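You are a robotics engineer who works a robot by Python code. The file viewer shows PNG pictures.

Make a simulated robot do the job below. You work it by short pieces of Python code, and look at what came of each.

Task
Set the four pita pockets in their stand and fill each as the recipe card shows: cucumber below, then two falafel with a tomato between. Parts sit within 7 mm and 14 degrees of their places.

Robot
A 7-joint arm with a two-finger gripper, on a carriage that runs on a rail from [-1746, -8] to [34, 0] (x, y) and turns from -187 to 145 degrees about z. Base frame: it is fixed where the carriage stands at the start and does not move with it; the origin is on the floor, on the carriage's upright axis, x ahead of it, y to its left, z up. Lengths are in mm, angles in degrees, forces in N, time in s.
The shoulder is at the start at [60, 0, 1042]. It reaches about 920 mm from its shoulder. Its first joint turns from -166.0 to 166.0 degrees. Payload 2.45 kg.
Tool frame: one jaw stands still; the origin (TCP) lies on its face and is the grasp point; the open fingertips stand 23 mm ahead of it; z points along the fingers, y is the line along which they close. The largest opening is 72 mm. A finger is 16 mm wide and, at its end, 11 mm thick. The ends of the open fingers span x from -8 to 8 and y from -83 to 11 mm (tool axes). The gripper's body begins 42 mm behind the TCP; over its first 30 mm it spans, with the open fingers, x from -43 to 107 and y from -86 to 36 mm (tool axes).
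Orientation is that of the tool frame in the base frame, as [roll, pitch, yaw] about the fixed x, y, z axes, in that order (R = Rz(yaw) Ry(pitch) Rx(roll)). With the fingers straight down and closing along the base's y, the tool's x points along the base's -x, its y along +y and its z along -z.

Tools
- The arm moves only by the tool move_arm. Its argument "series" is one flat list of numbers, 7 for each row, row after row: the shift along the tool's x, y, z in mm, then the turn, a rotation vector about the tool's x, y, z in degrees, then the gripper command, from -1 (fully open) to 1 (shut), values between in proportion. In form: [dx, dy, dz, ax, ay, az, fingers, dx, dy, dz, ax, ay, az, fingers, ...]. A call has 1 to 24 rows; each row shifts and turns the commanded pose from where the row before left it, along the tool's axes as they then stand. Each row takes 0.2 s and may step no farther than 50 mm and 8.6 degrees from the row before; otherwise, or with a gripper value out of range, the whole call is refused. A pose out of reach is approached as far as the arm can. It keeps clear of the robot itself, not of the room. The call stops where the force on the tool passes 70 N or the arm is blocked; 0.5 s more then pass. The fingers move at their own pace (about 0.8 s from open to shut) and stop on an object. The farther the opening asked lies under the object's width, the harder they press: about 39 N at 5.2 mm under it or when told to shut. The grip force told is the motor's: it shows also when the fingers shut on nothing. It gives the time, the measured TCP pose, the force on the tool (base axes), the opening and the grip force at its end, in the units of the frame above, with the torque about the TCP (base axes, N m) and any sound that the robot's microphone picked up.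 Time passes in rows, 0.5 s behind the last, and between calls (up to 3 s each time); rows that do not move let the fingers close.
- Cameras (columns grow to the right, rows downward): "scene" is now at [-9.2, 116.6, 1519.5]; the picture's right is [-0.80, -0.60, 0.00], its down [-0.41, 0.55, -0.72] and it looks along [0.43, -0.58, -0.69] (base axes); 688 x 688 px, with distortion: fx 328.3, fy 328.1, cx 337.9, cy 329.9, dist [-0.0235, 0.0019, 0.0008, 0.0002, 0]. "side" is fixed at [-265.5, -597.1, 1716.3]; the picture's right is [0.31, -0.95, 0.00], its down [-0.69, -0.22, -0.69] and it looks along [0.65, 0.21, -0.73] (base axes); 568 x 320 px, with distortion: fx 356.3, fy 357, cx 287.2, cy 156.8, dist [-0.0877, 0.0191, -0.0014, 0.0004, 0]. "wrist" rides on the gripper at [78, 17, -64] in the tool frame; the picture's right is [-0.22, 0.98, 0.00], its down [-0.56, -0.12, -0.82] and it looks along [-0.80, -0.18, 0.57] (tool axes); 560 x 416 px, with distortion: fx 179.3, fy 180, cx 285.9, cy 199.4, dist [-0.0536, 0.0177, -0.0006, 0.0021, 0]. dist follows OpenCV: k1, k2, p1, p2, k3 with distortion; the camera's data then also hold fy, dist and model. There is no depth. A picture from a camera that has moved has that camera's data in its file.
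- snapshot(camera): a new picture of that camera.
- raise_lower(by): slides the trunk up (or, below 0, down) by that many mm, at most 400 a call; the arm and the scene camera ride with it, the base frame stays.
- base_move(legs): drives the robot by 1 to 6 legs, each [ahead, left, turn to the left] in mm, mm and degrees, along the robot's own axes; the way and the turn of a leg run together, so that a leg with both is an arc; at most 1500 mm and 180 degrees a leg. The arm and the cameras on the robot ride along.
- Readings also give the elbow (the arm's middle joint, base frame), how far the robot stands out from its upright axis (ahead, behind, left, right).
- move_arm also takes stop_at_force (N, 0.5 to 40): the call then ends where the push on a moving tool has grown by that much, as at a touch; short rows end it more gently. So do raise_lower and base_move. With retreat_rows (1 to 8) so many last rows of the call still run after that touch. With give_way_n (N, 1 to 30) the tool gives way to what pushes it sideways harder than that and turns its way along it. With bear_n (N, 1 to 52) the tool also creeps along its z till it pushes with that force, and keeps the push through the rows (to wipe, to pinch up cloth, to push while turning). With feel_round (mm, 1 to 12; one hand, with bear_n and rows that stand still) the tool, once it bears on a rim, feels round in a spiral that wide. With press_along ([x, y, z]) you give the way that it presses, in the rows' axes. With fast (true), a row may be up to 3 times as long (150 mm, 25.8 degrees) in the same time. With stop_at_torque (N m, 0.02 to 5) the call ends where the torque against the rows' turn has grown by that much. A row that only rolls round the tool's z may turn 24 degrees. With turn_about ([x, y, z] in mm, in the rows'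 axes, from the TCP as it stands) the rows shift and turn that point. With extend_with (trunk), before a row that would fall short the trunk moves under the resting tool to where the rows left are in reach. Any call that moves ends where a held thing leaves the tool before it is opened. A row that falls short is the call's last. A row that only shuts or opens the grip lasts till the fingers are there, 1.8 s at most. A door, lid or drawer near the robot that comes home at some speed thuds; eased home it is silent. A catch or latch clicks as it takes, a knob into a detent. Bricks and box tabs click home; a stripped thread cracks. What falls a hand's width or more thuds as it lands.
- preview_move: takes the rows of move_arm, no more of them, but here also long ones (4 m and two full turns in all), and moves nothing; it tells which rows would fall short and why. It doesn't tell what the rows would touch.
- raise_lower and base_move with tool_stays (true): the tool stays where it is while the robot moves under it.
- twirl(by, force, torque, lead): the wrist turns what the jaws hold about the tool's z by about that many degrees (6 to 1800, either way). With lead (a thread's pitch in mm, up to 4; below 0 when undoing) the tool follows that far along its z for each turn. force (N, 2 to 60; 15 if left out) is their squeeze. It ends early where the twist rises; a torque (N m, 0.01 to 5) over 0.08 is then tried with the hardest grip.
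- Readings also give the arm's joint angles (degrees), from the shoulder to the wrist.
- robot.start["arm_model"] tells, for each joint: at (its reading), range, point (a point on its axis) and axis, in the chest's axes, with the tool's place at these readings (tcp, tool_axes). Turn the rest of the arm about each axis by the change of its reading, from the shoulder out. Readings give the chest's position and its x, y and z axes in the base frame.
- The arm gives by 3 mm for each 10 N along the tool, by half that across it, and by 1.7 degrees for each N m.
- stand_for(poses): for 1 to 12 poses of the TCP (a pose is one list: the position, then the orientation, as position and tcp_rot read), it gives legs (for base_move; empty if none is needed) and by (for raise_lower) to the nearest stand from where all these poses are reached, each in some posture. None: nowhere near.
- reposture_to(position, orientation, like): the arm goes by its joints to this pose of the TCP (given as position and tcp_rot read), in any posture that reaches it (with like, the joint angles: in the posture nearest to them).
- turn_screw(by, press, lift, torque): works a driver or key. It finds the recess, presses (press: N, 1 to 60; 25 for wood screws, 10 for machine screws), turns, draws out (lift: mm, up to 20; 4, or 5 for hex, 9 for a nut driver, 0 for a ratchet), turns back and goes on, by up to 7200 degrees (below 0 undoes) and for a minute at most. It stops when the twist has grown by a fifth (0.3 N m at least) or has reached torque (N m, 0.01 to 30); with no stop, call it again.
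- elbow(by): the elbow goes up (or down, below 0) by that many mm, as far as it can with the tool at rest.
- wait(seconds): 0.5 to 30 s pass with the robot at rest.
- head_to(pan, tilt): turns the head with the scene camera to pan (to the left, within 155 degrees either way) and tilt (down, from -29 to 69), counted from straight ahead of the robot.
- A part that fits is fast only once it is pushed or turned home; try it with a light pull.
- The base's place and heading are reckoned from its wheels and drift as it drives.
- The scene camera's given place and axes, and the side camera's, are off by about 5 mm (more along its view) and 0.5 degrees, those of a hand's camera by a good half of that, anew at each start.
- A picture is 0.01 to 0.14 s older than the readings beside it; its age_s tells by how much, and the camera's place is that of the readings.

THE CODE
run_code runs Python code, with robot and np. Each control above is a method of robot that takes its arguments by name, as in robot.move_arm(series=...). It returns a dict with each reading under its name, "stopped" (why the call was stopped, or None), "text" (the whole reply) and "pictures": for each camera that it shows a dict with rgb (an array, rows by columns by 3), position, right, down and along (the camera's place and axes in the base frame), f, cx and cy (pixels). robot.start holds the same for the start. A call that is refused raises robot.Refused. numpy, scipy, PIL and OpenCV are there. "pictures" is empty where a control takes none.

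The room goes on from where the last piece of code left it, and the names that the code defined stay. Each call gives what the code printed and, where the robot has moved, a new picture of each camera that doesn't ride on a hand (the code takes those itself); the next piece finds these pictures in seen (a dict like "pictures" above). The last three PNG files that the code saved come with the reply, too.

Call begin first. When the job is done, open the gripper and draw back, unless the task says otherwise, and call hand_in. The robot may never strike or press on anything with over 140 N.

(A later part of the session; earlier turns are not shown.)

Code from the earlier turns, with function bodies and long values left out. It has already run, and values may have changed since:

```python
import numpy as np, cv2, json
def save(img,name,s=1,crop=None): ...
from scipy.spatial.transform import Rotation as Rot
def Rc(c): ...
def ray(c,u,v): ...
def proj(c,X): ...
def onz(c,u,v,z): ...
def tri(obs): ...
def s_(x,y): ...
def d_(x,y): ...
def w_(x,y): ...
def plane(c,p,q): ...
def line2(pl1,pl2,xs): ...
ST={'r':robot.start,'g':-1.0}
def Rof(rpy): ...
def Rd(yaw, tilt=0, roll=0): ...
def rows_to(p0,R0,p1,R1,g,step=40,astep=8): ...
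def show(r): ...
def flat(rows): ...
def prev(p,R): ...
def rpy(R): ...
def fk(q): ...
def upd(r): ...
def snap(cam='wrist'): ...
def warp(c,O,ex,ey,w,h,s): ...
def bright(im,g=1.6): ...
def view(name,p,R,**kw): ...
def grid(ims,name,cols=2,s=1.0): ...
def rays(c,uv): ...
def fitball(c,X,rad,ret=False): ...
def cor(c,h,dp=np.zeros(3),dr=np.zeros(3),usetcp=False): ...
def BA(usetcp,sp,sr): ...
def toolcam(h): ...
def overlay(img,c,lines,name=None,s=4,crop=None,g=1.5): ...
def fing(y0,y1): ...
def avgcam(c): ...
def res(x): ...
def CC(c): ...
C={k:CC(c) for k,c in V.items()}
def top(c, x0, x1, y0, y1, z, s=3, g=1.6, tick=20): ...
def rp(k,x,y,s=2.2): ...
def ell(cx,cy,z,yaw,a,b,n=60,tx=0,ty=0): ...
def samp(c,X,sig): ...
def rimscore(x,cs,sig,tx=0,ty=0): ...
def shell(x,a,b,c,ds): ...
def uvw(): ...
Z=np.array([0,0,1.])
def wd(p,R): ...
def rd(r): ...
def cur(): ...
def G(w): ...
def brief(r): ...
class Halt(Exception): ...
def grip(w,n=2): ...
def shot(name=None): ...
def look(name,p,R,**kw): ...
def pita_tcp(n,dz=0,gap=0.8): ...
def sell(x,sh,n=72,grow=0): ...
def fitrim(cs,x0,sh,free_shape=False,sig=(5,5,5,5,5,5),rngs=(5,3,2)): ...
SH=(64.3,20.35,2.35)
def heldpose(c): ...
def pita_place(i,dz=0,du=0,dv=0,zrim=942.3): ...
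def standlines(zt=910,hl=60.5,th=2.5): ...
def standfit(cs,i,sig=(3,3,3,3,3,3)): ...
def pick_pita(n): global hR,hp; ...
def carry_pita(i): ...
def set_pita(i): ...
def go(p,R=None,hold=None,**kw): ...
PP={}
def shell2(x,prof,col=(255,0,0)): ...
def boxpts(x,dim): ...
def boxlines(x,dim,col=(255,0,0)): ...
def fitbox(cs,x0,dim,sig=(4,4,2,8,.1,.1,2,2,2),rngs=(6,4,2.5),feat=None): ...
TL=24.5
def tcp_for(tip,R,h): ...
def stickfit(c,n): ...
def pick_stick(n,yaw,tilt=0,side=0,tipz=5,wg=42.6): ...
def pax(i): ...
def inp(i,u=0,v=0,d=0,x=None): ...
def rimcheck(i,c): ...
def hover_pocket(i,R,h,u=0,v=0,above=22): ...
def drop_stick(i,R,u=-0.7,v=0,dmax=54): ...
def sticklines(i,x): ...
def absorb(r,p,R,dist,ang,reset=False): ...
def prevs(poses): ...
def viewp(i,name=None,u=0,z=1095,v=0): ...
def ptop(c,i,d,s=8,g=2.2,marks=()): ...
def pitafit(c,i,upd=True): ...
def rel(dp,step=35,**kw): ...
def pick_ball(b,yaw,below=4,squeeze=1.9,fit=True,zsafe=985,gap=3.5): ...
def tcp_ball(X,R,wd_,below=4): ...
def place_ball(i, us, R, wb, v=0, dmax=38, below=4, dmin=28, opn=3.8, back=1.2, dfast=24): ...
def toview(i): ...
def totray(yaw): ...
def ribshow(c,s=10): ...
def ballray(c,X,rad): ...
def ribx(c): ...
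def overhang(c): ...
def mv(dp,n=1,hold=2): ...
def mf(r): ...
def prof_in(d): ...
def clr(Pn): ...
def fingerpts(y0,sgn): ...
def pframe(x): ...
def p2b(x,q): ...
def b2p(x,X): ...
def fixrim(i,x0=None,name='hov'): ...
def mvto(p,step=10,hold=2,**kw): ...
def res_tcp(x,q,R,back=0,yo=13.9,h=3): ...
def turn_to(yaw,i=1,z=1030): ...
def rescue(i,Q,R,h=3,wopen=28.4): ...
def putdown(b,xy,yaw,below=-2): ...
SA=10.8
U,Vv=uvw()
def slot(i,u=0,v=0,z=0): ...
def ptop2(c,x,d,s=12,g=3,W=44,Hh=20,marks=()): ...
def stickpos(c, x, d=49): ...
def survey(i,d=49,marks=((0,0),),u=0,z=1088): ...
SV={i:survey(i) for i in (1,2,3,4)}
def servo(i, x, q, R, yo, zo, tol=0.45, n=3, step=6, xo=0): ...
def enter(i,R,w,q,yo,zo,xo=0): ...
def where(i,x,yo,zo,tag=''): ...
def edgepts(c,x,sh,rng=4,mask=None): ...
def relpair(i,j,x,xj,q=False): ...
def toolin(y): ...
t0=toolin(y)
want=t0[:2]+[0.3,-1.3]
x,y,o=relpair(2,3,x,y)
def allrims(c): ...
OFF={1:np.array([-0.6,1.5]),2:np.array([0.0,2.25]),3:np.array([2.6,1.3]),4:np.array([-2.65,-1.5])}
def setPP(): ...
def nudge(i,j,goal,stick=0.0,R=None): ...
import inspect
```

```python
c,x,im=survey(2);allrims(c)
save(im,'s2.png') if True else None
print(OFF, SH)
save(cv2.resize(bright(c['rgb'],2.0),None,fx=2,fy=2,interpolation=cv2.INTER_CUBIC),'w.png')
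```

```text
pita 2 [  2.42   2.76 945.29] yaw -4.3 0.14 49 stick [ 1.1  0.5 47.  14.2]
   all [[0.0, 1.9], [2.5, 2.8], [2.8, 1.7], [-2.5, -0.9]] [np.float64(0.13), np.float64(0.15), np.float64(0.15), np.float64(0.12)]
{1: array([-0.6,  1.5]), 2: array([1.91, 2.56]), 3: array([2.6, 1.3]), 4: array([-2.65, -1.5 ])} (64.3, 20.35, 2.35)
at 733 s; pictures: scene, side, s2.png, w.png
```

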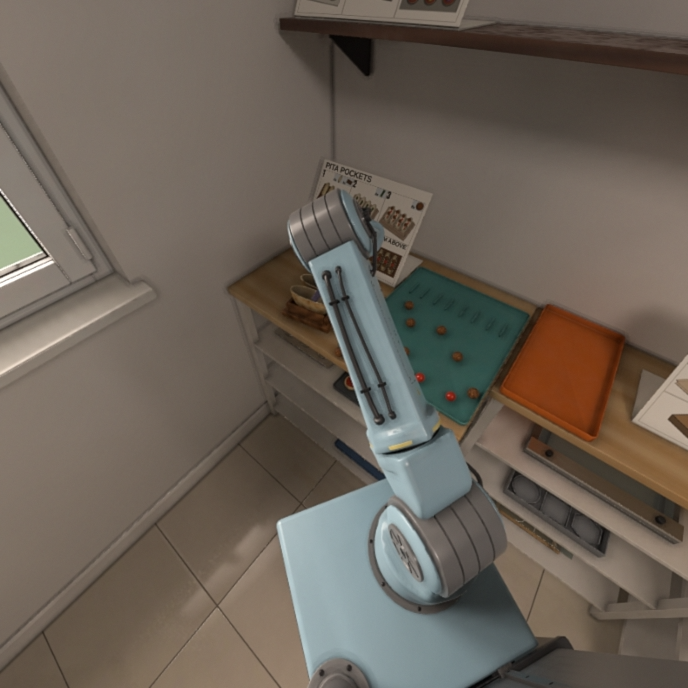

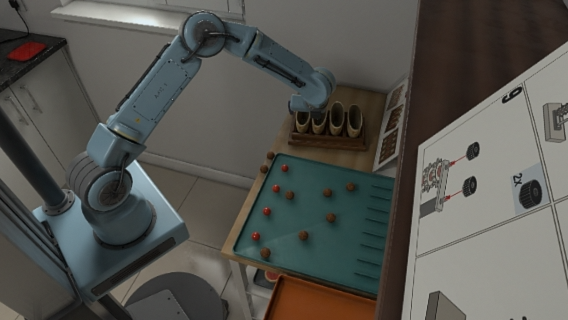

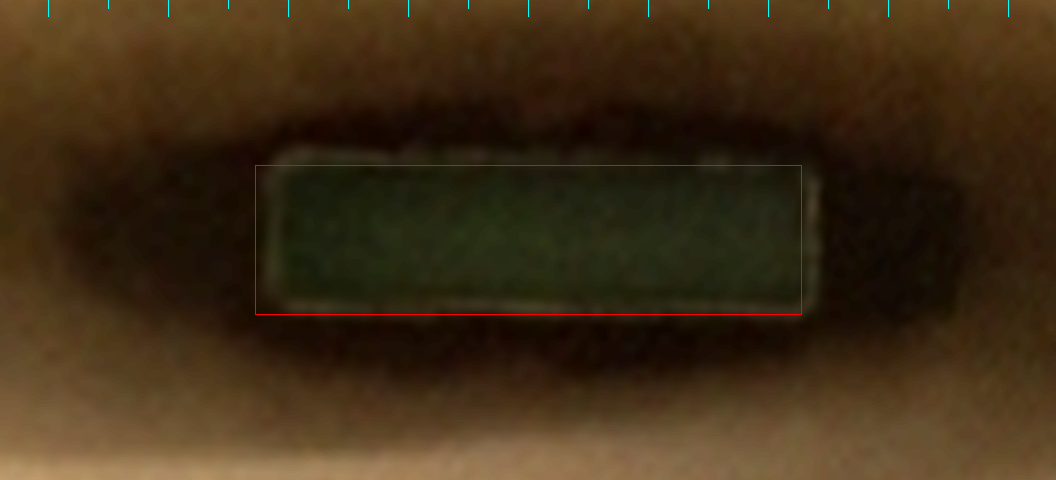

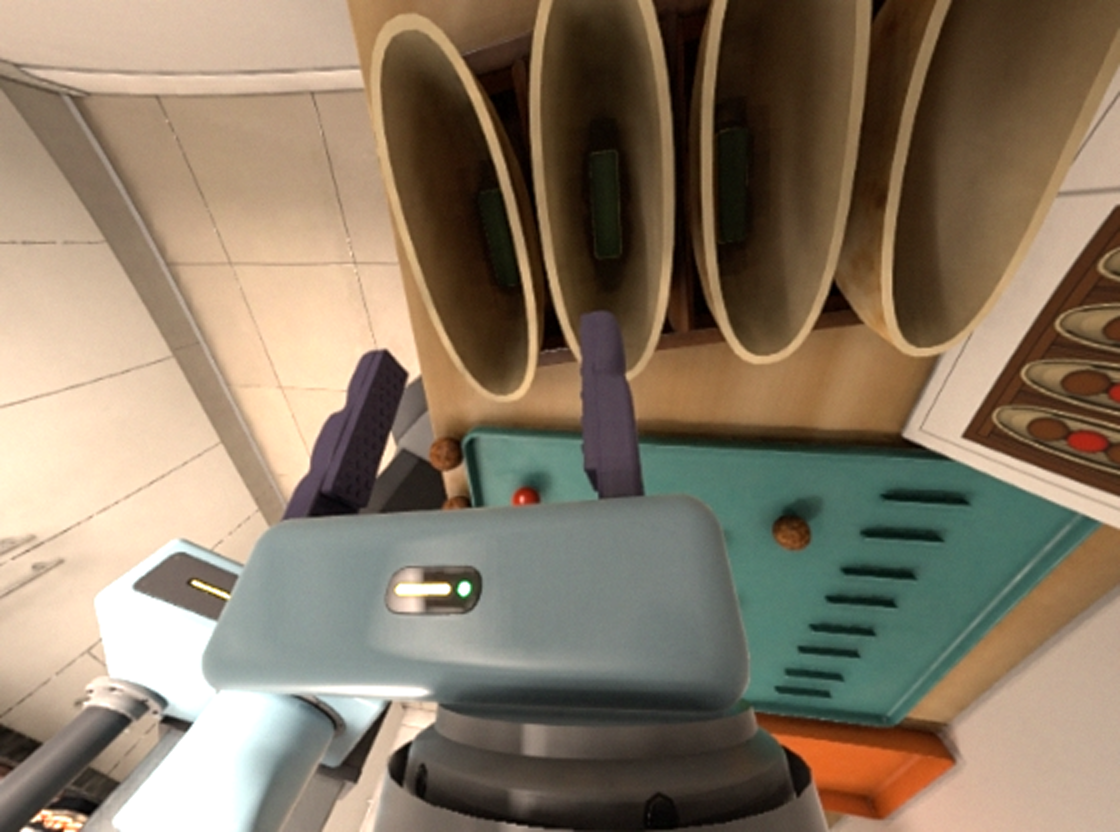

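```python
for d in (49,50,51,51.5,52,53,54):
    print(d,[ (u,round(float(clr([[u,8,d]])[0]),2)) for u in (33,34,35,36,37,38)])
R=Rd(270+PP[2][3]);i=2
x=enter(i,R,48.6,[1.0,0,0],24.3,TL);h=ST['r']['width']/2
x,c,err=servo(i,x,[1.0,0,20],R,h,TL,n=1,step=12);x,c,err=servo(i,x,[1.0,0,45],R,h,TL,tol=0.6)
y=PP[3].copy();y[:3]+=x[:3]-PP[i][:3];x,y,o=relpair(2,3,x,y)
c=C['hov'];im=cv2.resize(bright(c['rgb'],1.5),None,fx=2,fy=2,interpolation=cv2.INTER_CUBIC)
for xx in (x,y):
    for q in proj(c,sell(xx,SH)): cv2.circle(im,(int(q[0]*2+.5),int(q[1]*2+.5)),2,(0,255,0),-1)
save(im,'w.png')
```

```text
49 [(33, 3.09), (34, 2.77), (35, 2.45), (36, 2.1), (37, 1.75), (38, 1.33)]
50 [(33, 2.71), (34, 2.37), (35, 2.04), (36, 1.69), (37, 1.31), (38, 0.88)]
51 [(33, 2.3), (34, 1.95), (35, 1.61), (36, 1.23), (37, 0.85), (38, 0.51)]
51.5 [(33, 2.07), (34, 1.75), (35, 1.39), (36, 0.99), (37, 0.65), (38, 0.2)]
52 [(33, 1.88), (34, 1.54), (35, 1.14), (36, 0.79), (37, 0.42), (38, -0.19)]
53 [(33, 1.4), (34, 1.07), (35, 0.68), (36, 0.29), (37, -0.32), (38, -0.67)]
54 [(33, 0.93), (34, 0.61), (35, 0.26), (36, -0.33), (37, -0.72), (38, -1.2)]
  at [1.0, 0, 20] err [-2.93  1.48 -1.29] F [0.27, -0.24, 0.12] fit 0.14 63
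  at [1.0, 0, 45] err [-0.17 -0.41 -0.16] F [0.31, -0.06, -0.13] fit 0.12 62
  rel [-0.64  1.42 -0.23] roll [-0.06 -0.14] yaw -4.69 F [0.31, -0.06, -0.13] fit 0.12 62 0.19 tool [ 0.85 -0.46 44.83]
at 747 s; pictures: scene, side, w.png
```

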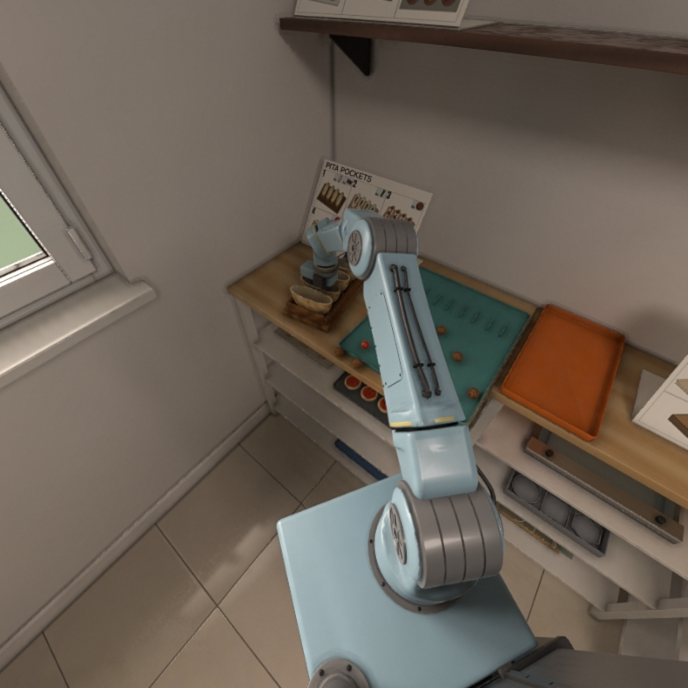

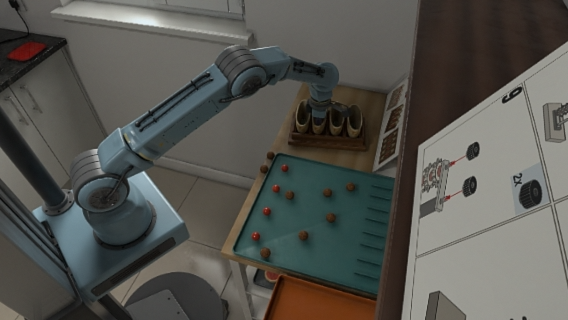

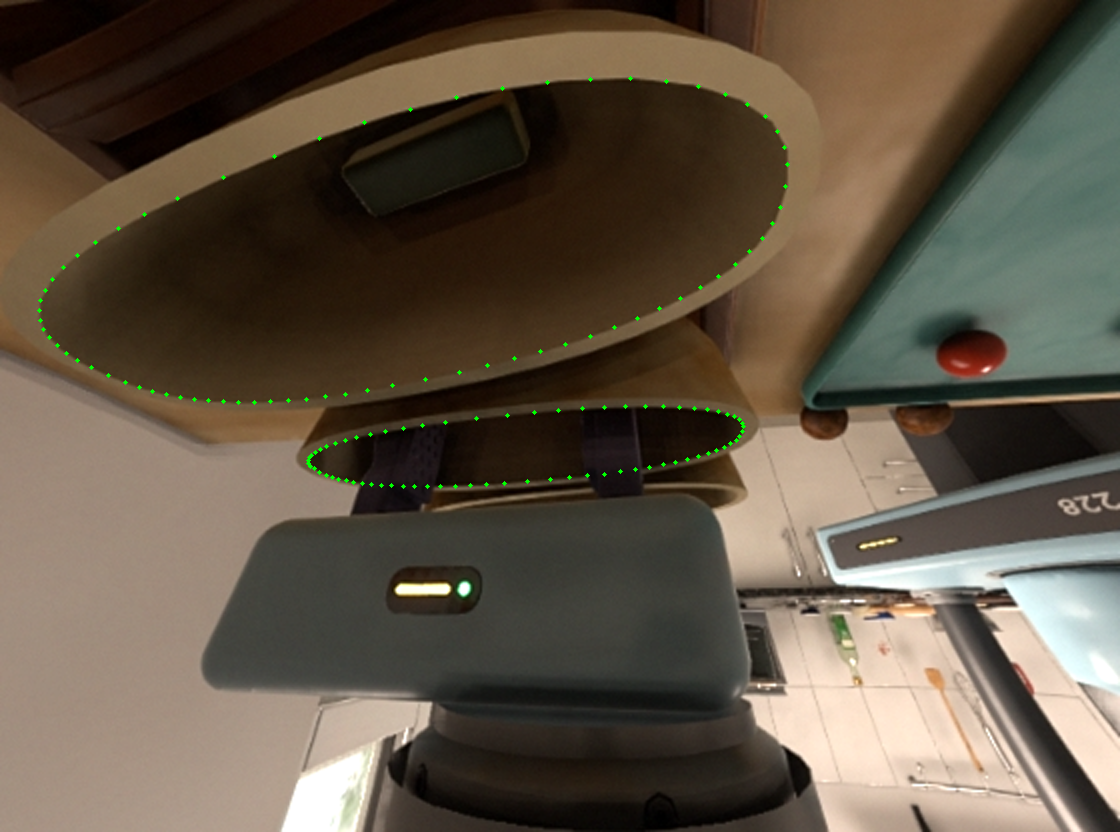

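```python
_edgepts0=edgepts
def edgepts(c,x,sh,rng=4,mask=None):
    out=_edgepts0(c,x,sh,rng)
    if c.get('_occ') is not None:
        poly=c['_occ'].astype(np.float32).reshape(-1,1,2)
        out=[e for e in out if cv2.pointPolygonTest(poly,(float(e[1][0]),float(e[1][1])),True)<-2.0]
    return out
D={}
def deep(q=False,show=False):
    i,j=D['i'],D['j'];P_=ST['P'];ST['P']=0;c=shot('hov');ST['P']=P_
    y,_,e2,m2=fitrim([c],D['y'],SH,sig=(3,3,2,1.5,.3,.3),rngs=(14,6,3,2))
    x0=np.array(D['x']);x0[:3]+=y[:3]-D['y'][:3];x0[4:]=0;x0[2]=y[2]
    if j==i+1:c['_occ']=proj(c,sell(y,SH,grow=4.4))
    x,_,e,m=fitrim([c],x0,SH,sig=(3,3,.25,2,.5,.3),rngs=(4,3,2));c['_occ']=None
    d=(x[:3]-slot(i))-(y[:3]-slot(j));o=np.array([d@U,d@Vv,d[2]]);p,R1=cur();tp=p+R1@[0,-ST['r']['width']/2,TL]
    D['y']=y;D['ty']=b2p(y,tp);ok=e<0.3 and m>20
    if ok:D['x']=x;D['off']=OFF[j]+o[:2]
    D['tx']=b2p(D['x'],tp);D['F']=mf(ST['r'])
    if not q:print('  off',(OFF[j]+o[:2]).round(2),'dz',o[2].round(2),'roll',x[4:].round(2),'dyaw',(x[3]-y[3]).round(2),'F',D['F'],'fit',round(e,2),m,round(e2,2),'tool',D['tx'],'ty',D['ty'],'' if ok else 'BAD')
    if show:
        im=cv2.resize(bright(c['rgb'],1.5),None,fx=2,fy=2,interpolation=cv2.INTER_CUBIC)
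        for xx in (x,y):
            for q in proj(c,sell(xx,SH)): cv2.circle(im,(int(q[0]*2+.5),int(q[1]*2+.5)),1,(0,255,0),-1)
        save(im,'w.png')
    assert e2<0.4 and np.linalg.norm(D['F'])<3,'guard'
def step(duvd,n=None,hold=3):
    e=np.array(duvd,float);mv(pframe(D['y'])[1]@e,n or int(np.ceil(np.linalg.norm(e)/1.5)),hold=hold)
def pf(e): return pframe(D['x'])[1]@np.array(e,float)
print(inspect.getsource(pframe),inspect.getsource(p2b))
OFF[3]=np.array([2.75,1.45]);OFF[1]=np.array([-0.3,1.7]);OFF[4]=np.array([-2.6,-1.2])
D.update(i=2,j=3,x=x,y=y);deep()
step([0.3,0.3,4]);deep()
step(np.array([1.2,0,51.3])-D['tx']);deep(show=True)
```

```text
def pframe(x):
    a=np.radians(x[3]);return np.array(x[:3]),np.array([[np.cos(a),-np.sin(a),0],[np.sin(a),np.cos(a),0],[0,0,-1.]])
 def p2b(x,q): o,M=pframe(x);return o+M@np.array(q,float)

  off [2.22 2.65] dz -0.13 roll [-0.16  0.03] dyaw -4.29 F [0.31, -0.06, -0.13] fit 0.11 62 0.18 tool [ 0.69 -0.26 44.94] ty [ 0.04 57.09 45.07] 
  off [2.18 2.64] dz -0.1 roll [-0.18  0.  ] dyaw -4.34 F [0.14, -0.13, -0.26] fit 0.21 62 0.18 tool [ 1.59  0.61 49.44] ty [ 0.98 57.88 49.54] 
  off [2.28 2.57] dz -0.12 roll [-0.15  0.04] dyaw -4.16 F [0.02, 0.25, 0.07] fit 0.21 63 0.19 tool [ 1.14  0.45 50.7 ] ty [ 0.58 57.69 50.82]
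at 749 s; pictures: scene, side, w.png
```

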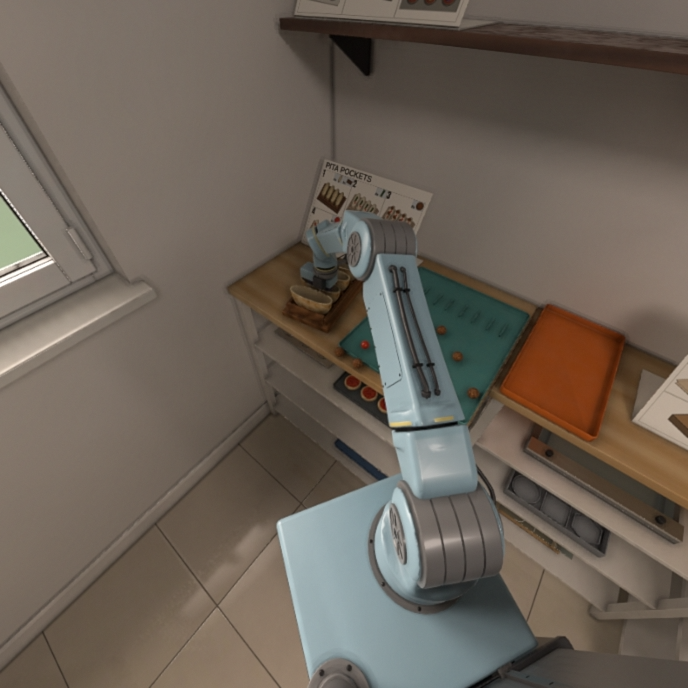

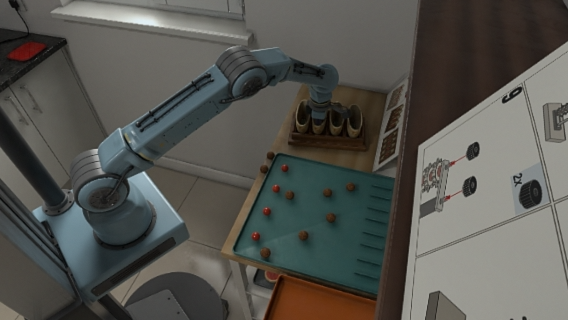

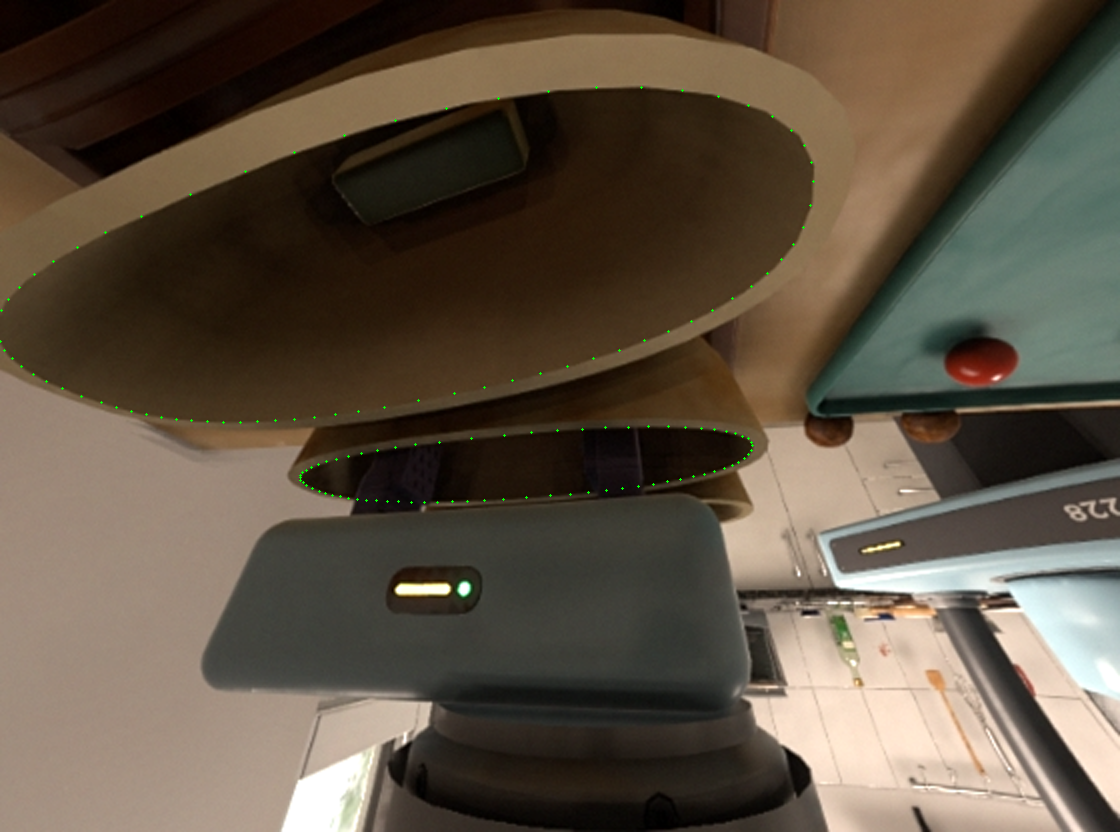

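```python
step([-1.5,-0.5,0.7]);deep()
step(np.array([-1.5,0,51.5])-D['tx']);deep()
```

```text
off [2.27 2.7 ] dz -0.12 roll [-0.11  0.02] dyaw -4.26 F [0.06, 0.03, -0.04] fit 0.16 63 0.17 tool [-0.05 -0.54 51.06] ty [-0.71 56.91 51.17] 
  off [2.14 2.64] dz -0.13 roll [-0.14  0.  ] dyaw -4.77 F [0.21, 0.26, -0.05] fit 0.12 64 0.21 tool [-2.11  0.65 51.85] ty [-2.76 58.21 51.98]
at 752 s; pictures: scene, side
```

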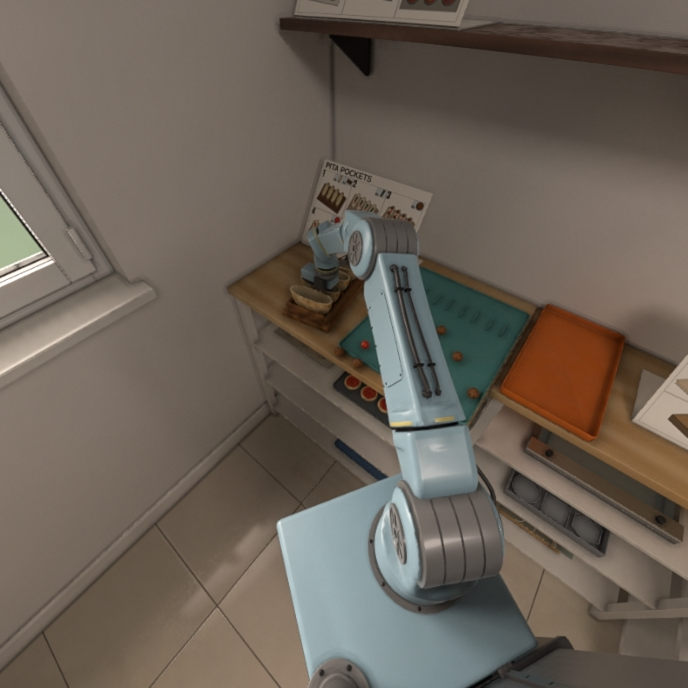

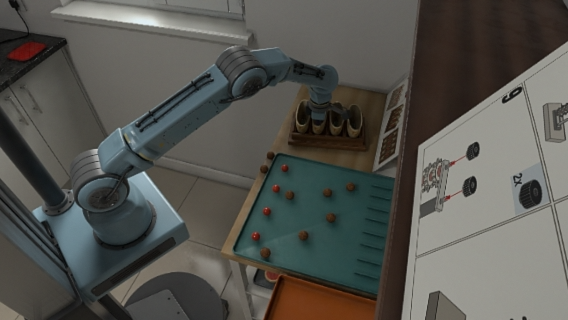

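```python
def stepr(duvd,dyaw,n=None,hold=3):
    p,R=cur();h=ST['r']['width']/2;off=np.array([0,-h,TL]);tp=p+R@off
    R2=Rot.from_euler('z',dyaw,degrees=True).as_matrix()@R;p2=tp+pframe(D['y'])[1]@np.array(duvd,float)-R2@off
    n=n or int(max(1,np.ceil(np.linalg.norm(duvd)/1.2),np.ceil(abs(dyaw)/1.2)))
    rows=[];pa,Ra=p,R
    for k in range(1,n+1):
        Rb=Rot.from_euler('z',dyaw*k/n,degrees=True).as_matrix()@R;pb=tp+pframe(D['y'])[1]@np.array(duvd,float)*k/n-Rb@off
        rows.append(list(Ra.T@(pb-pa))+list(Rot.from_matrix(Ra.T@Rb).as_rotvec(degrees=True))+[ST['g']]);pa,Ra=pb,Rb
    r=robot.move_arm(series=flat(rows+[[0,0,0,0,0,0,ST['g']]]*hold));ST['r']=r;ST['p']=p2;ST['R']=R2
stepr([0,-1.6,0],2.5);deep()
stepr([-0.7,-1.0,0],2.0);deep()
```

```text
off [1.57 2.68] dz -0.08 roll [0.09 0.02] dyaw -3.23 F [-0.2, 0.08, -0.02] fit 0.31 67 0.19 tool [-1.97 -0.95 51.85] ty [-4.33 56.82 52.02] BAD
  off [1.37 1.05] dz 0.67 roll [-0.47 -0.09] dyaw -0.76 F [0.08, 0.06, 0.15] fit 0.7 63 0.18 tool [-2.58 -2.   51.85] ty [-4.79 56.09 51.85] BAD
at 754 s; pictures: scene, side
```

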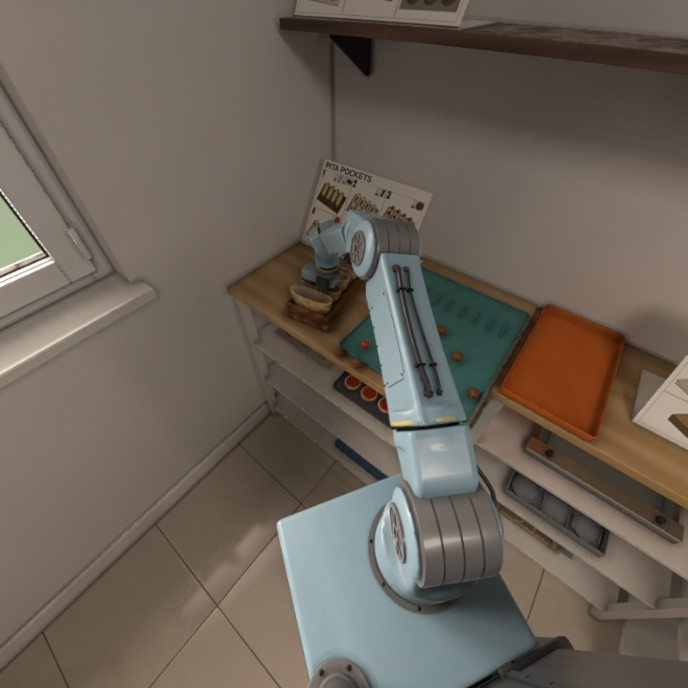

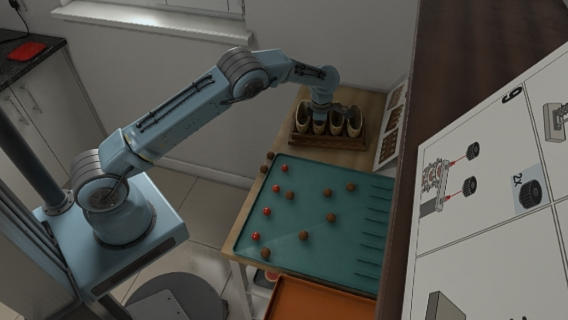

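```python
def fitmulti(c,x0,sig=(3,3,.25,2,.5,.3),rngs=(4,3,2),good=0.2):
    best=None
    for du,dv,da in [(0,0,0),(0,-2,0),(0,2,0),(-2,0,0),(2,0,0),(0,0,2.5),(0,0,-2.5),(-2,-2,2.5),(2,2,-2.5),(-2,-2,-2.5),(2,-2,0),(-2,2,0),(2,2,2.5),(-2,-4,4),(0,4,0),(0,-4,0)]:
        xs=np.array(x0,float);xs[:3]+=du*U+dv*Vv;xs[3]+=da
        try:
            x,_,e,m=fitrim([c],xs,SH,sig=sig,rngs=rngs)
            if e>good:
                xs=x.copy();xs[2]=x0[2];xs[4:]=0;x,_,e,m=fitrim([c],xs,SH,sig=sig,rngs=rngs)
        except Exception: continue
        if m>25 and (best is None or e<best[1]):best=(x,e,m)
        if best and best[1]<good:break
    return best
def deep(q=False,show=False):
    i,j=D['i'],D['j'];P_=ST['P'];ST['P']=0;c=shot('hov');ST['P']=P_
    y,_,e2,m2=fitrim([c],D['y'],SH,sig=(3,3,2,1.5,.3,.3),rngs=(14,6,3,2))
    x0=np.array(D['x']);x0[:3]+=y[:3]-D['y'][:3];x0[4:]=0;x0[2]=y[2]
    if j==i+1:c['_occ']=proj(c,sell(y,SH,grow=4.4))
    x,e,m=fitmulti(c,x0);c['_occ']=None
    d=(x[:3]-slot(i))-(y[:3]-slot(j));o=np.array([d@U,d@Vv,d[2]]);p,R1=cur();tp=p+R1@[0,-ST['r']['width']/2,TL]
    ok=e<0.3 and m>20
    D['x']=x if ok else x0
    D['y']=y;D['ty']=b2p(y,tp)
    if ok:D['off']=OFF[j]+o[:2]
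    D['tx']=b2p(D['x'],tp);D['F']=mf(ST['r'])
    if not q:print('  off',(OFF[j]+o[:2]).round(2),'dz',o[2].round(2),'roll',x[4:].round(2),'dyaw',(x[3]-y[3]).round(2),'F',D['F'],'fit',round(e,2),m,round(e2,2),'tool',D['tx'],'ty',D['ty'],'' if ok else 'BAD')
    if show:
        im=cv2.resize(bright(c['rgb'],1.5),None,fx=2,fy=2,interpolation=cv2.INTER_CUBIC)
        for xx in (x,y):
            for q in proj(c,sell(xx,SH)): cv2.circle(im,(int(q[0]*2+.5),int(q[1]*2+.5)),1,(0,255,0),-1)
        save(im,'w.png')
    assert ok and e2<0.4 and np.linalg.norm(D['F'])<3,'guard'
deep(show=True)
```

```text
off [1.04 2.54] dz -0.07 roll [0.09 0.08] dyaw -0.54 F [0.08, 0.06, 0.15] fit 0.32 66 0.17 tool [-2.64 -1.98 51.9 ] ty [-4.79 56.12 51.9 ] BAD
Traceback (most recent call last):
  File "code88", line 32, in <module>
    deep(show=True)
    ~~~~^^^^^^^^^^^
  File "code88", line 31, in deep
    assert ok and e2<0.4 and np.linalg.norm(D['F'])<3,'guard'
           ^^^^^^^^^^^^^^^^^^^^^^^^^^^^^^^^^^^^^^^^^^
AssertionError: guard
at 754 s; pictures: w.png
```

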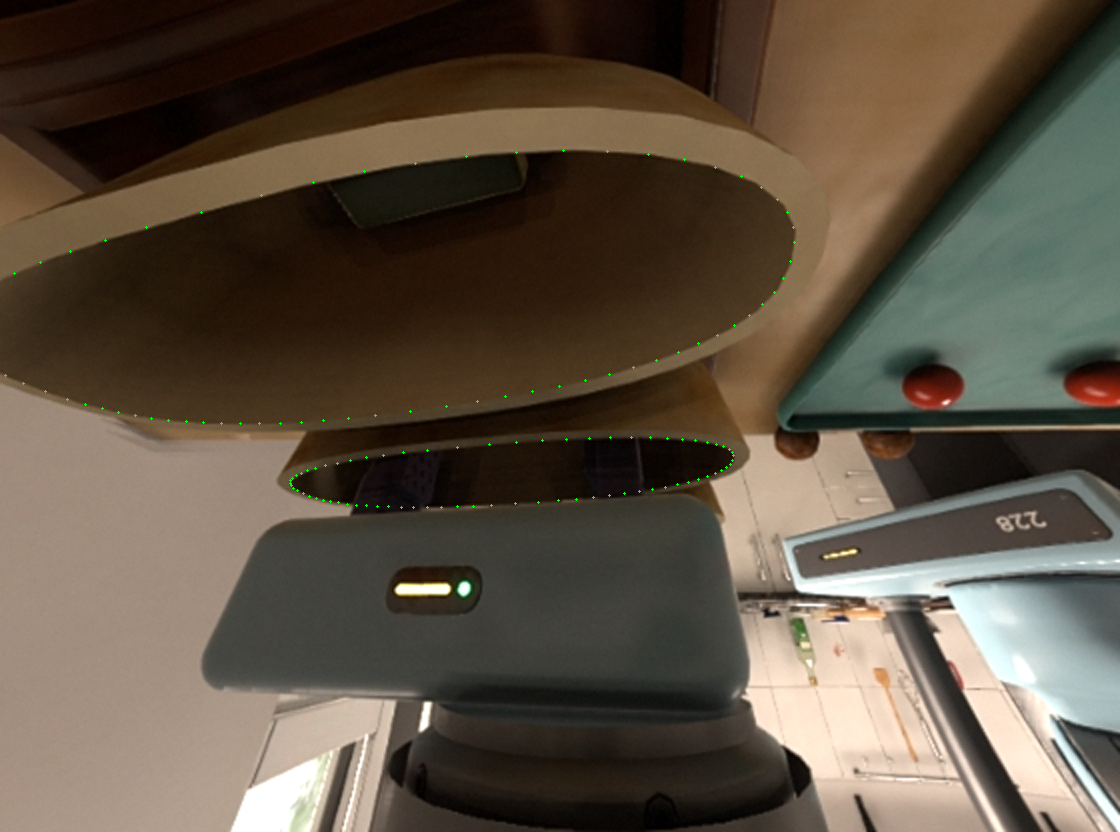

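```python
def edgepts(c,x,sh,rng=4,mask=None):
    out=_edgepts0(c,x,sh,rng)
    if c.get('_occ') is not None:
        poly=c['_occ'].astype(np.float32).reshape(-1,1,2)
        out=[e for e in out if cv2.pointPolygonTest(poly,(float(e[1][0]),float(e[1][1])),True)<-2.0]
    return [e for e in out if not(130<e[1][0]<350 and e[1][1]>260-(e[1][0]-140)*13/200-4.5)]
deep()
```

```text
off [0.96 2.66] dz -0.15 roll [-0.06 -0.01] dyaw -0.73 F [0.08, 0.06, 0.15] fit 0.12 51 0.17 tool [-3.05 -1.34 51.73] ty [-4.8  56.11 51.88]
at 754 s; pictures: none, as the robot has not moved
```

```python
step([1.8,0.3,0.8]);deep()
step(np.array([-0.8,-1.0,53.8])-D['tx']);deep()
step([0,-1.3,0]);deep()
```

```text
off [0.97 2.65] dz -0.11 roll [-0.08  0.05] dyaw 0.36 F [0.25, 0.18, 0.14] fit 0.12 46 0.21 tool [-0.77 -1.16 53.35] ty [-2.51 56.24 53.46] 
  off [0.99 2.68] dz -0.15 roll [-0.01  0.09] dyaw 0.4 F [0.16, 0.06, -0.05] fit 0.1 46 0.21 tool [-0.84 -1.2  53.31] ty [-2.52 56.22 53.46] 
  off [ 0.87 -1.63] dz 0.22 roll [ 3.39 -0.05] dyaw -0.32 F [-0.22, 0.23, 0.6] fit 0.13 48 0.18 tool [-0.64  0.93 53.46] ty [-2.47 54.06 53.24]
at 757 s; pictures: scene, side
```

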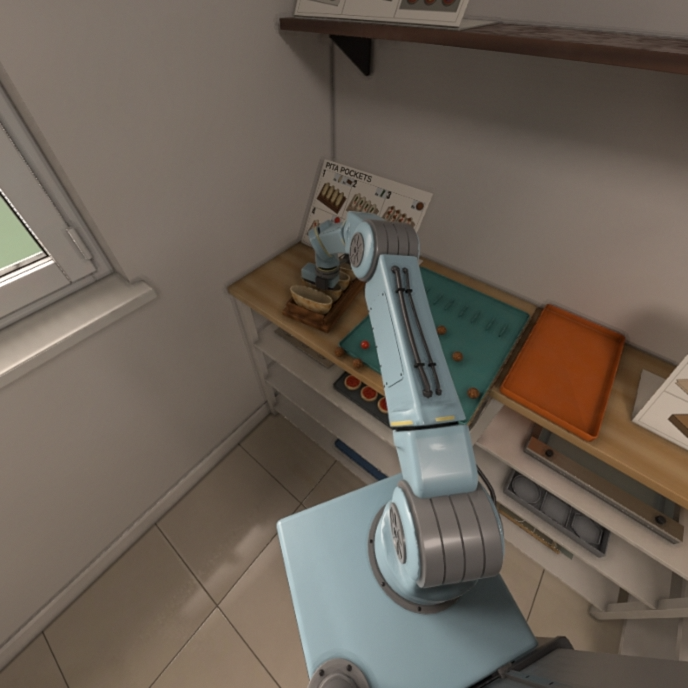

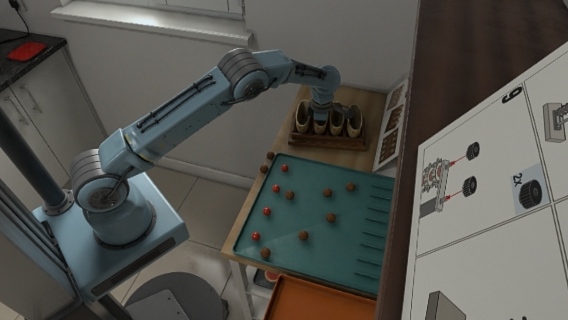

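```python
step([0,-1.0,0.2]);deep();print('foot',D['off'][1]+65*np.sin(np.radians(D['x'][4])))
```

```text
off [1.37 0.27] dz -0.09 roll [0.13 0.1 ] dyaw 0.18 F [0.1, 0.0, -0.05] fit 0.15 47 0.16 tool [-0.69 -1.72 53.01] ty [-2.03 53.3  53.1 ] 
foot 0.4227454465121866
at 758 s; pictures: scene, side
```

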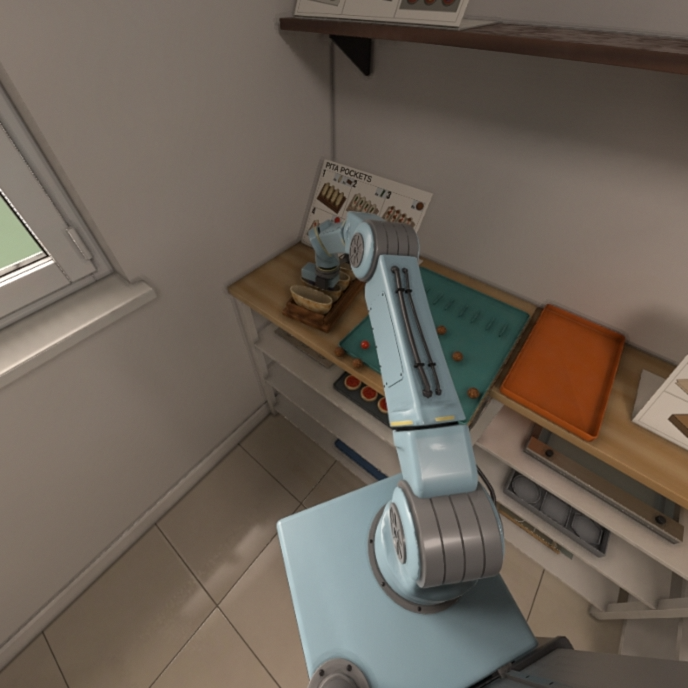

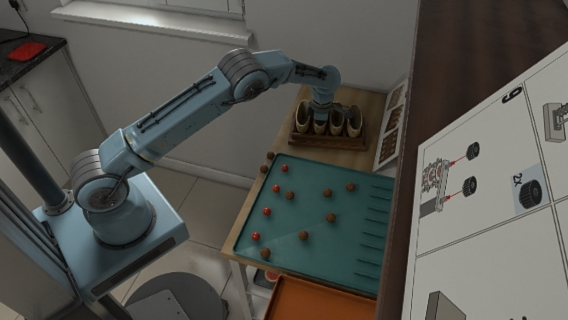

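```python
step([-0.6,1.4,0.5]);deep()
step([-1.6,-D['tx'][1]*0.5,0]);deep()
```

```text
off [1.08 0.17] dz -0.1 roll [-0.06  0.05] dyaw 0.25 F [0.04, -0.13, 0.2] fit 0.14 45 0.16 tool [-0.93 -0.72 54.36] ty [-2.48 54.2  54.45] 
  off [0.41 0.52] dz -0.09 roll [-0.07  0.06] dyaw 0.19 F [0.38, 0.04, 0.1] fit 0.12 46 0.16 tool [-1.54 -0.65 53.86] ty [-3.88 54.61 53.95]
at 760 s; pictures: scene, side
```

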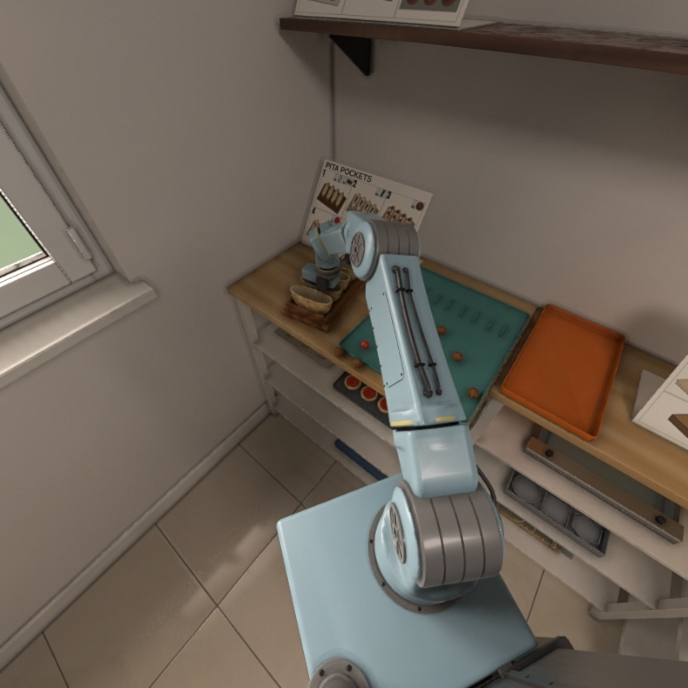

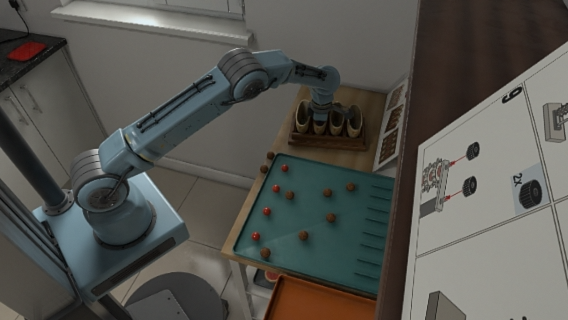

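```python
step([1.0,0.5,-2.2]);deep()
step(np.array([1.0,0,51.6])-D['tx']);deep()
```

```text
off [0.34 0.52] dz -0.05 roll [0.02 0.05] dyaw 0.25 F [0.1, -0.04, -0.15] fit 0.13 54 0.17 tool [-1.03  0.65 51.14] ty [-3.36 55.91 51.18] 
  off [0.33 0.54] dz -0.1 roll [-0.05  0.03] dyaw 0.19 F [-0.18, 0.17, -0.11] fit 0.15 52 0.17 tool [ 0.23  0.3  51.8 ] ty [-2.15 55.59 51.9 ]
at 762 s; pictures: scene, side
```

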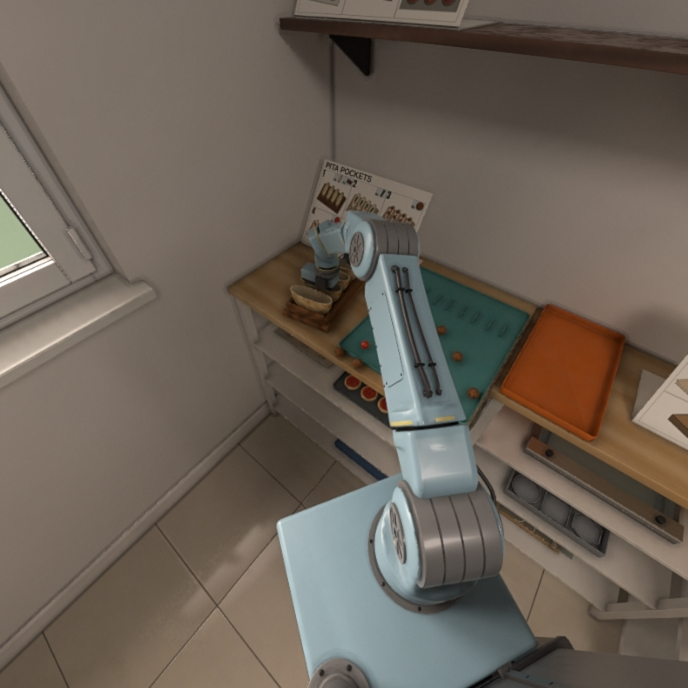

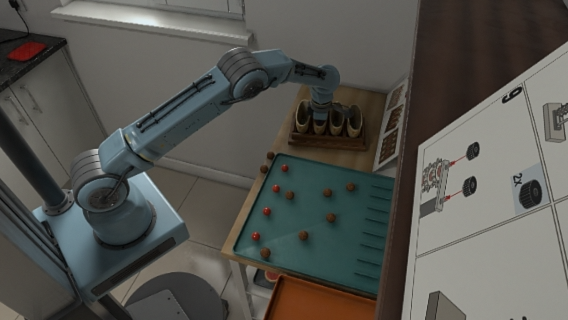

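```python
step([1.1,0,0]);deep();umax2=D['tx'][0];print(ST['r']['width'])
step([-1.0,0,-5]);deep();OFF[2]=D['off'].copy();PP[2][3]=PP[3][3]+D['x'][3]-D['y'][3];setPP()
mv([0,0,75],6);ST['P']=1.5
def dive(i,j,u0,w=48.6,R=None):
    R=Rd(270+PP[i][3]) if R is None else R
    x=enter(i,R,w,[u0,0,0],w/2,TL);h=ST['r']['width']/2
    x,c,err=servo(i,x,[u0,0,15],R,h,TL,n=1,step=12);x,c,err=servo(i,x,[u0,0,32],R,h,TL,n=1,step=6);x,c,err=servo(i,x,[u0,0,45],R,h,TL,tol=0.6)
    y=PP[j].copy();y[:3]+=x[:3]-PP[i][:3];D.update(i=i,j=j,x=x,y=y);deep(show=True)
dive(3,4,-1.8)
```

```text
off [0.43 0.48] dz -0.06 roll [-0.07  0.04] dyaw 0.24 F [-0.27, 0.08, -0.19] fit 0.14 52 0.16 tool [ 1.47  0.01 51.82] ty [-0.88 55.24 51.88] 
48.7
  off [0.29 0.54] dz -0.16 roll [-0.21  0.01] dyaw 0.13 F [-0.05, -0.07, 0.11] fit 0.13 62 0.17 tool [ 0.67 -0.54 48.04] ty [-1.75 54.75 48.2 ] 
  at [-1.8, 0, 15] err [0.23 0.25 1.57] F [-0.24, -0.01, -0.34] fit 0.12 63
  at [-1.8, 0, 32] err [ 0.21 -1.45  0.15] F [0.23, 0.09, -0.23] fit 0.11 63
  at [-1.8, 0, 45] err [-0.99  0.32 -0.11] F [0.17, -0.14, -0.22] fit 0.13 62
  off [2.74 1.7 ] dz -0.11 roll [-0.14  0.06] dyaw -1.34 F [0.17, -0.14, -0.22] fit 0.12 62 0.19 tool [-2.8   0.37 44.92] ty [ 3.89 59.4  45.03]
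at 774 s; pictures: scene, side, w.png
```

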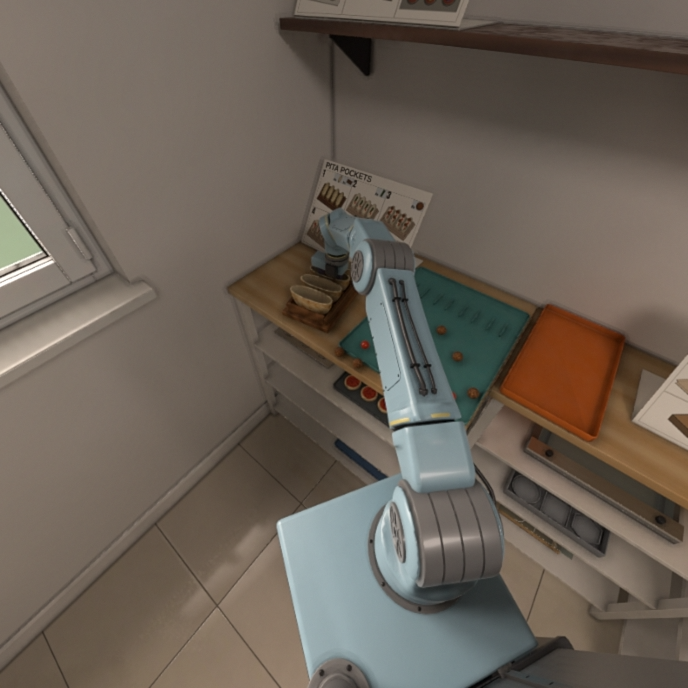

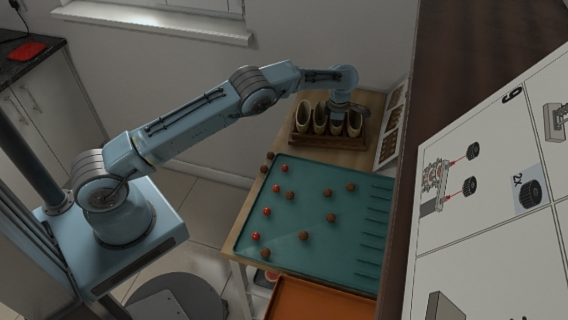

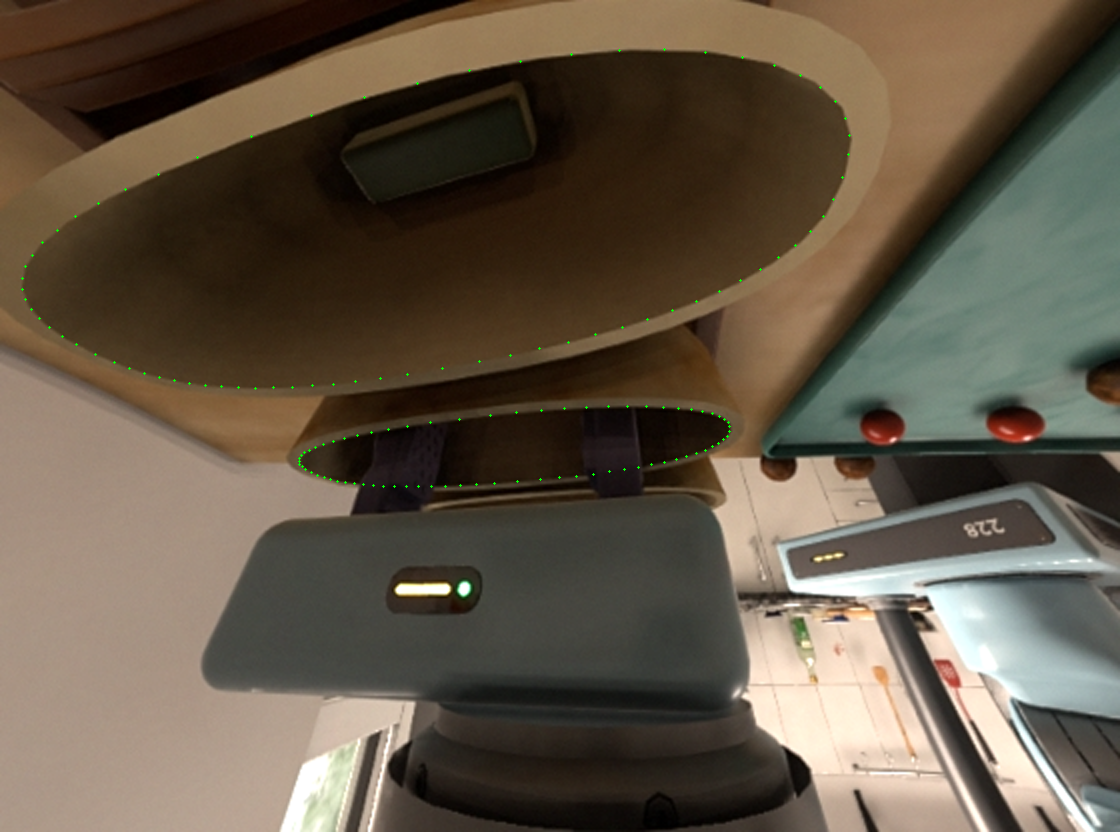

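```python
def tgo(q,tol=0.5,n=3):
    for k in range(n):
        e=np.array(q,float)-D['tx']
        if np.abs(e).max()<tol:break
        step(e);deep()
tgo([-1.8,0,47.5],0.6,2);tgo([-1.6,0,51],0.8,1);tgo([-1.2,-0.3,53.5],0.7,2)
step([-1.5,-0.5,0]);deep()
```

```text
off [2.81 1.66] dz -0.12 roll [-0.07  0.08] dyaw -1.33 F [0.24, 0.18, 0.49] fit 0.13 63 0.22 tool [-1.22  0.65 46.74] ty [ 5.47 59.61 46.85] 
  off [2.8  1.75] dz -0.12 roll [-0.16  0.03] dyaw -1.39 F [0.04, -0.1, -0.18] fit 0.2 63 0.2 tool [-1.63 -0.85 47.62] ty [ 5.05 58.2  47.74] 
  off [2.75 1.71] dz -0.06 roll [-0.06  0.02] dyaw -1.26 F [-0.14, 0.12, 3.31] fit 0.13 62 0.18 tool [-0.63 -0.34 49.02] ty [ 6.   58.65 49.09] 
Traceback (most recent call last):
  File "code95", line 6, in <module>
    tgo([-1.8,0,47.5],0.6,2);tgo([-1.6,0,51],0.8,1);tgo([-1.2,-0.3,53.5],0.7,2)
                             ~~~^^^^^^^^^^^^^^^^^^^
  File "code95", line 5, in tgo
    step(e);deep()
            ~~~~^^
  File "code88", line 31, in deep
    assert ok and e2<0.4 and np.linalg.norm(D['F'])<3,'guard'
           ^^^^^^^^^^^^^^^^^^^^^^^^^^^^^^^^^^^^^^^^^^
AssertionError: guard
at 777 s; pictures: scene, side
```

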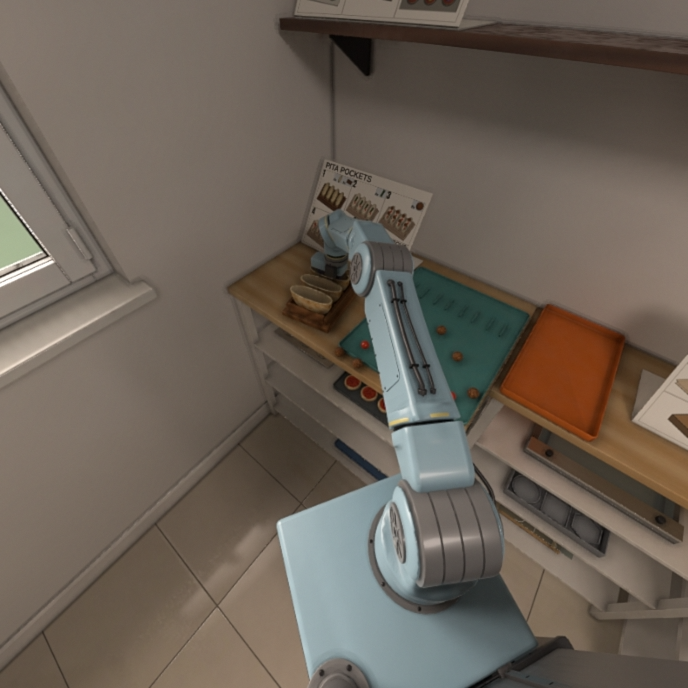

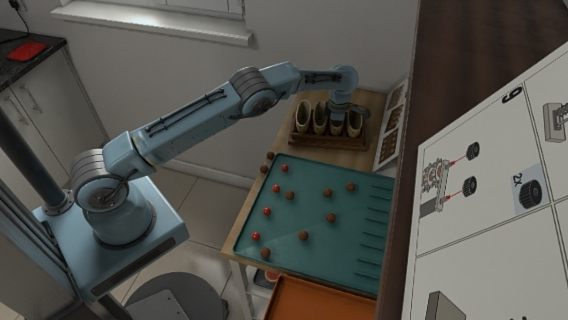

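```python
step([0,0,-3.2]);deep()
tgo([-2.4,0,48],0.5,3)
step([0,0,2]);deep()
```

```text
off [2.81 1.81] dz -0.13 roll [-0.08  0.03] dyaw -1.55 F [-0.27, 0.25, -0.32] fit 0.15 63 0.2 tool [-1.71  0.94 48.07] ty [ 5.03 60.06 48.2 ] 
  off [2.78 1.79] dz -0.06 roll [-0.09  0.02] dyaw -1.56 F [0.23, 0.2, -0.02] fit 0.12 62 0.2 tool [-2.06 -0.51 48.07] ty [ 4.61 58.6  48.14] 
  off [2.78 1.81] dz -0.12 roll [-0.13  0.05] dyaw -1.59 F [-0.37, 0.2, -0.41] fit 0.12 62 0.19 tool [-2.9  -0.94 47.97] ty [ 3.72 58.22 48.08] 
  off [2.85 1.78] dz -0.07 roll [-0.03  0.06] dyaw -1.55 F [0.58, 0.05, 0.0] fit 0.13 62 0.17 tool [-2.61  0.44 48.11] ty [ 4.12 59.56 48.18] 
  off [2.8  1.73] dz -0.07 roll [-0.08  0.09] dyaw -1.48 F [-0.1, 0.09, 0.19] fit 0.13 61 0.19 tool [-2.94  0.29 49.5 ] ty [ 3.77 59.36 49.57]
at 782 s; pictures: scene, side
```

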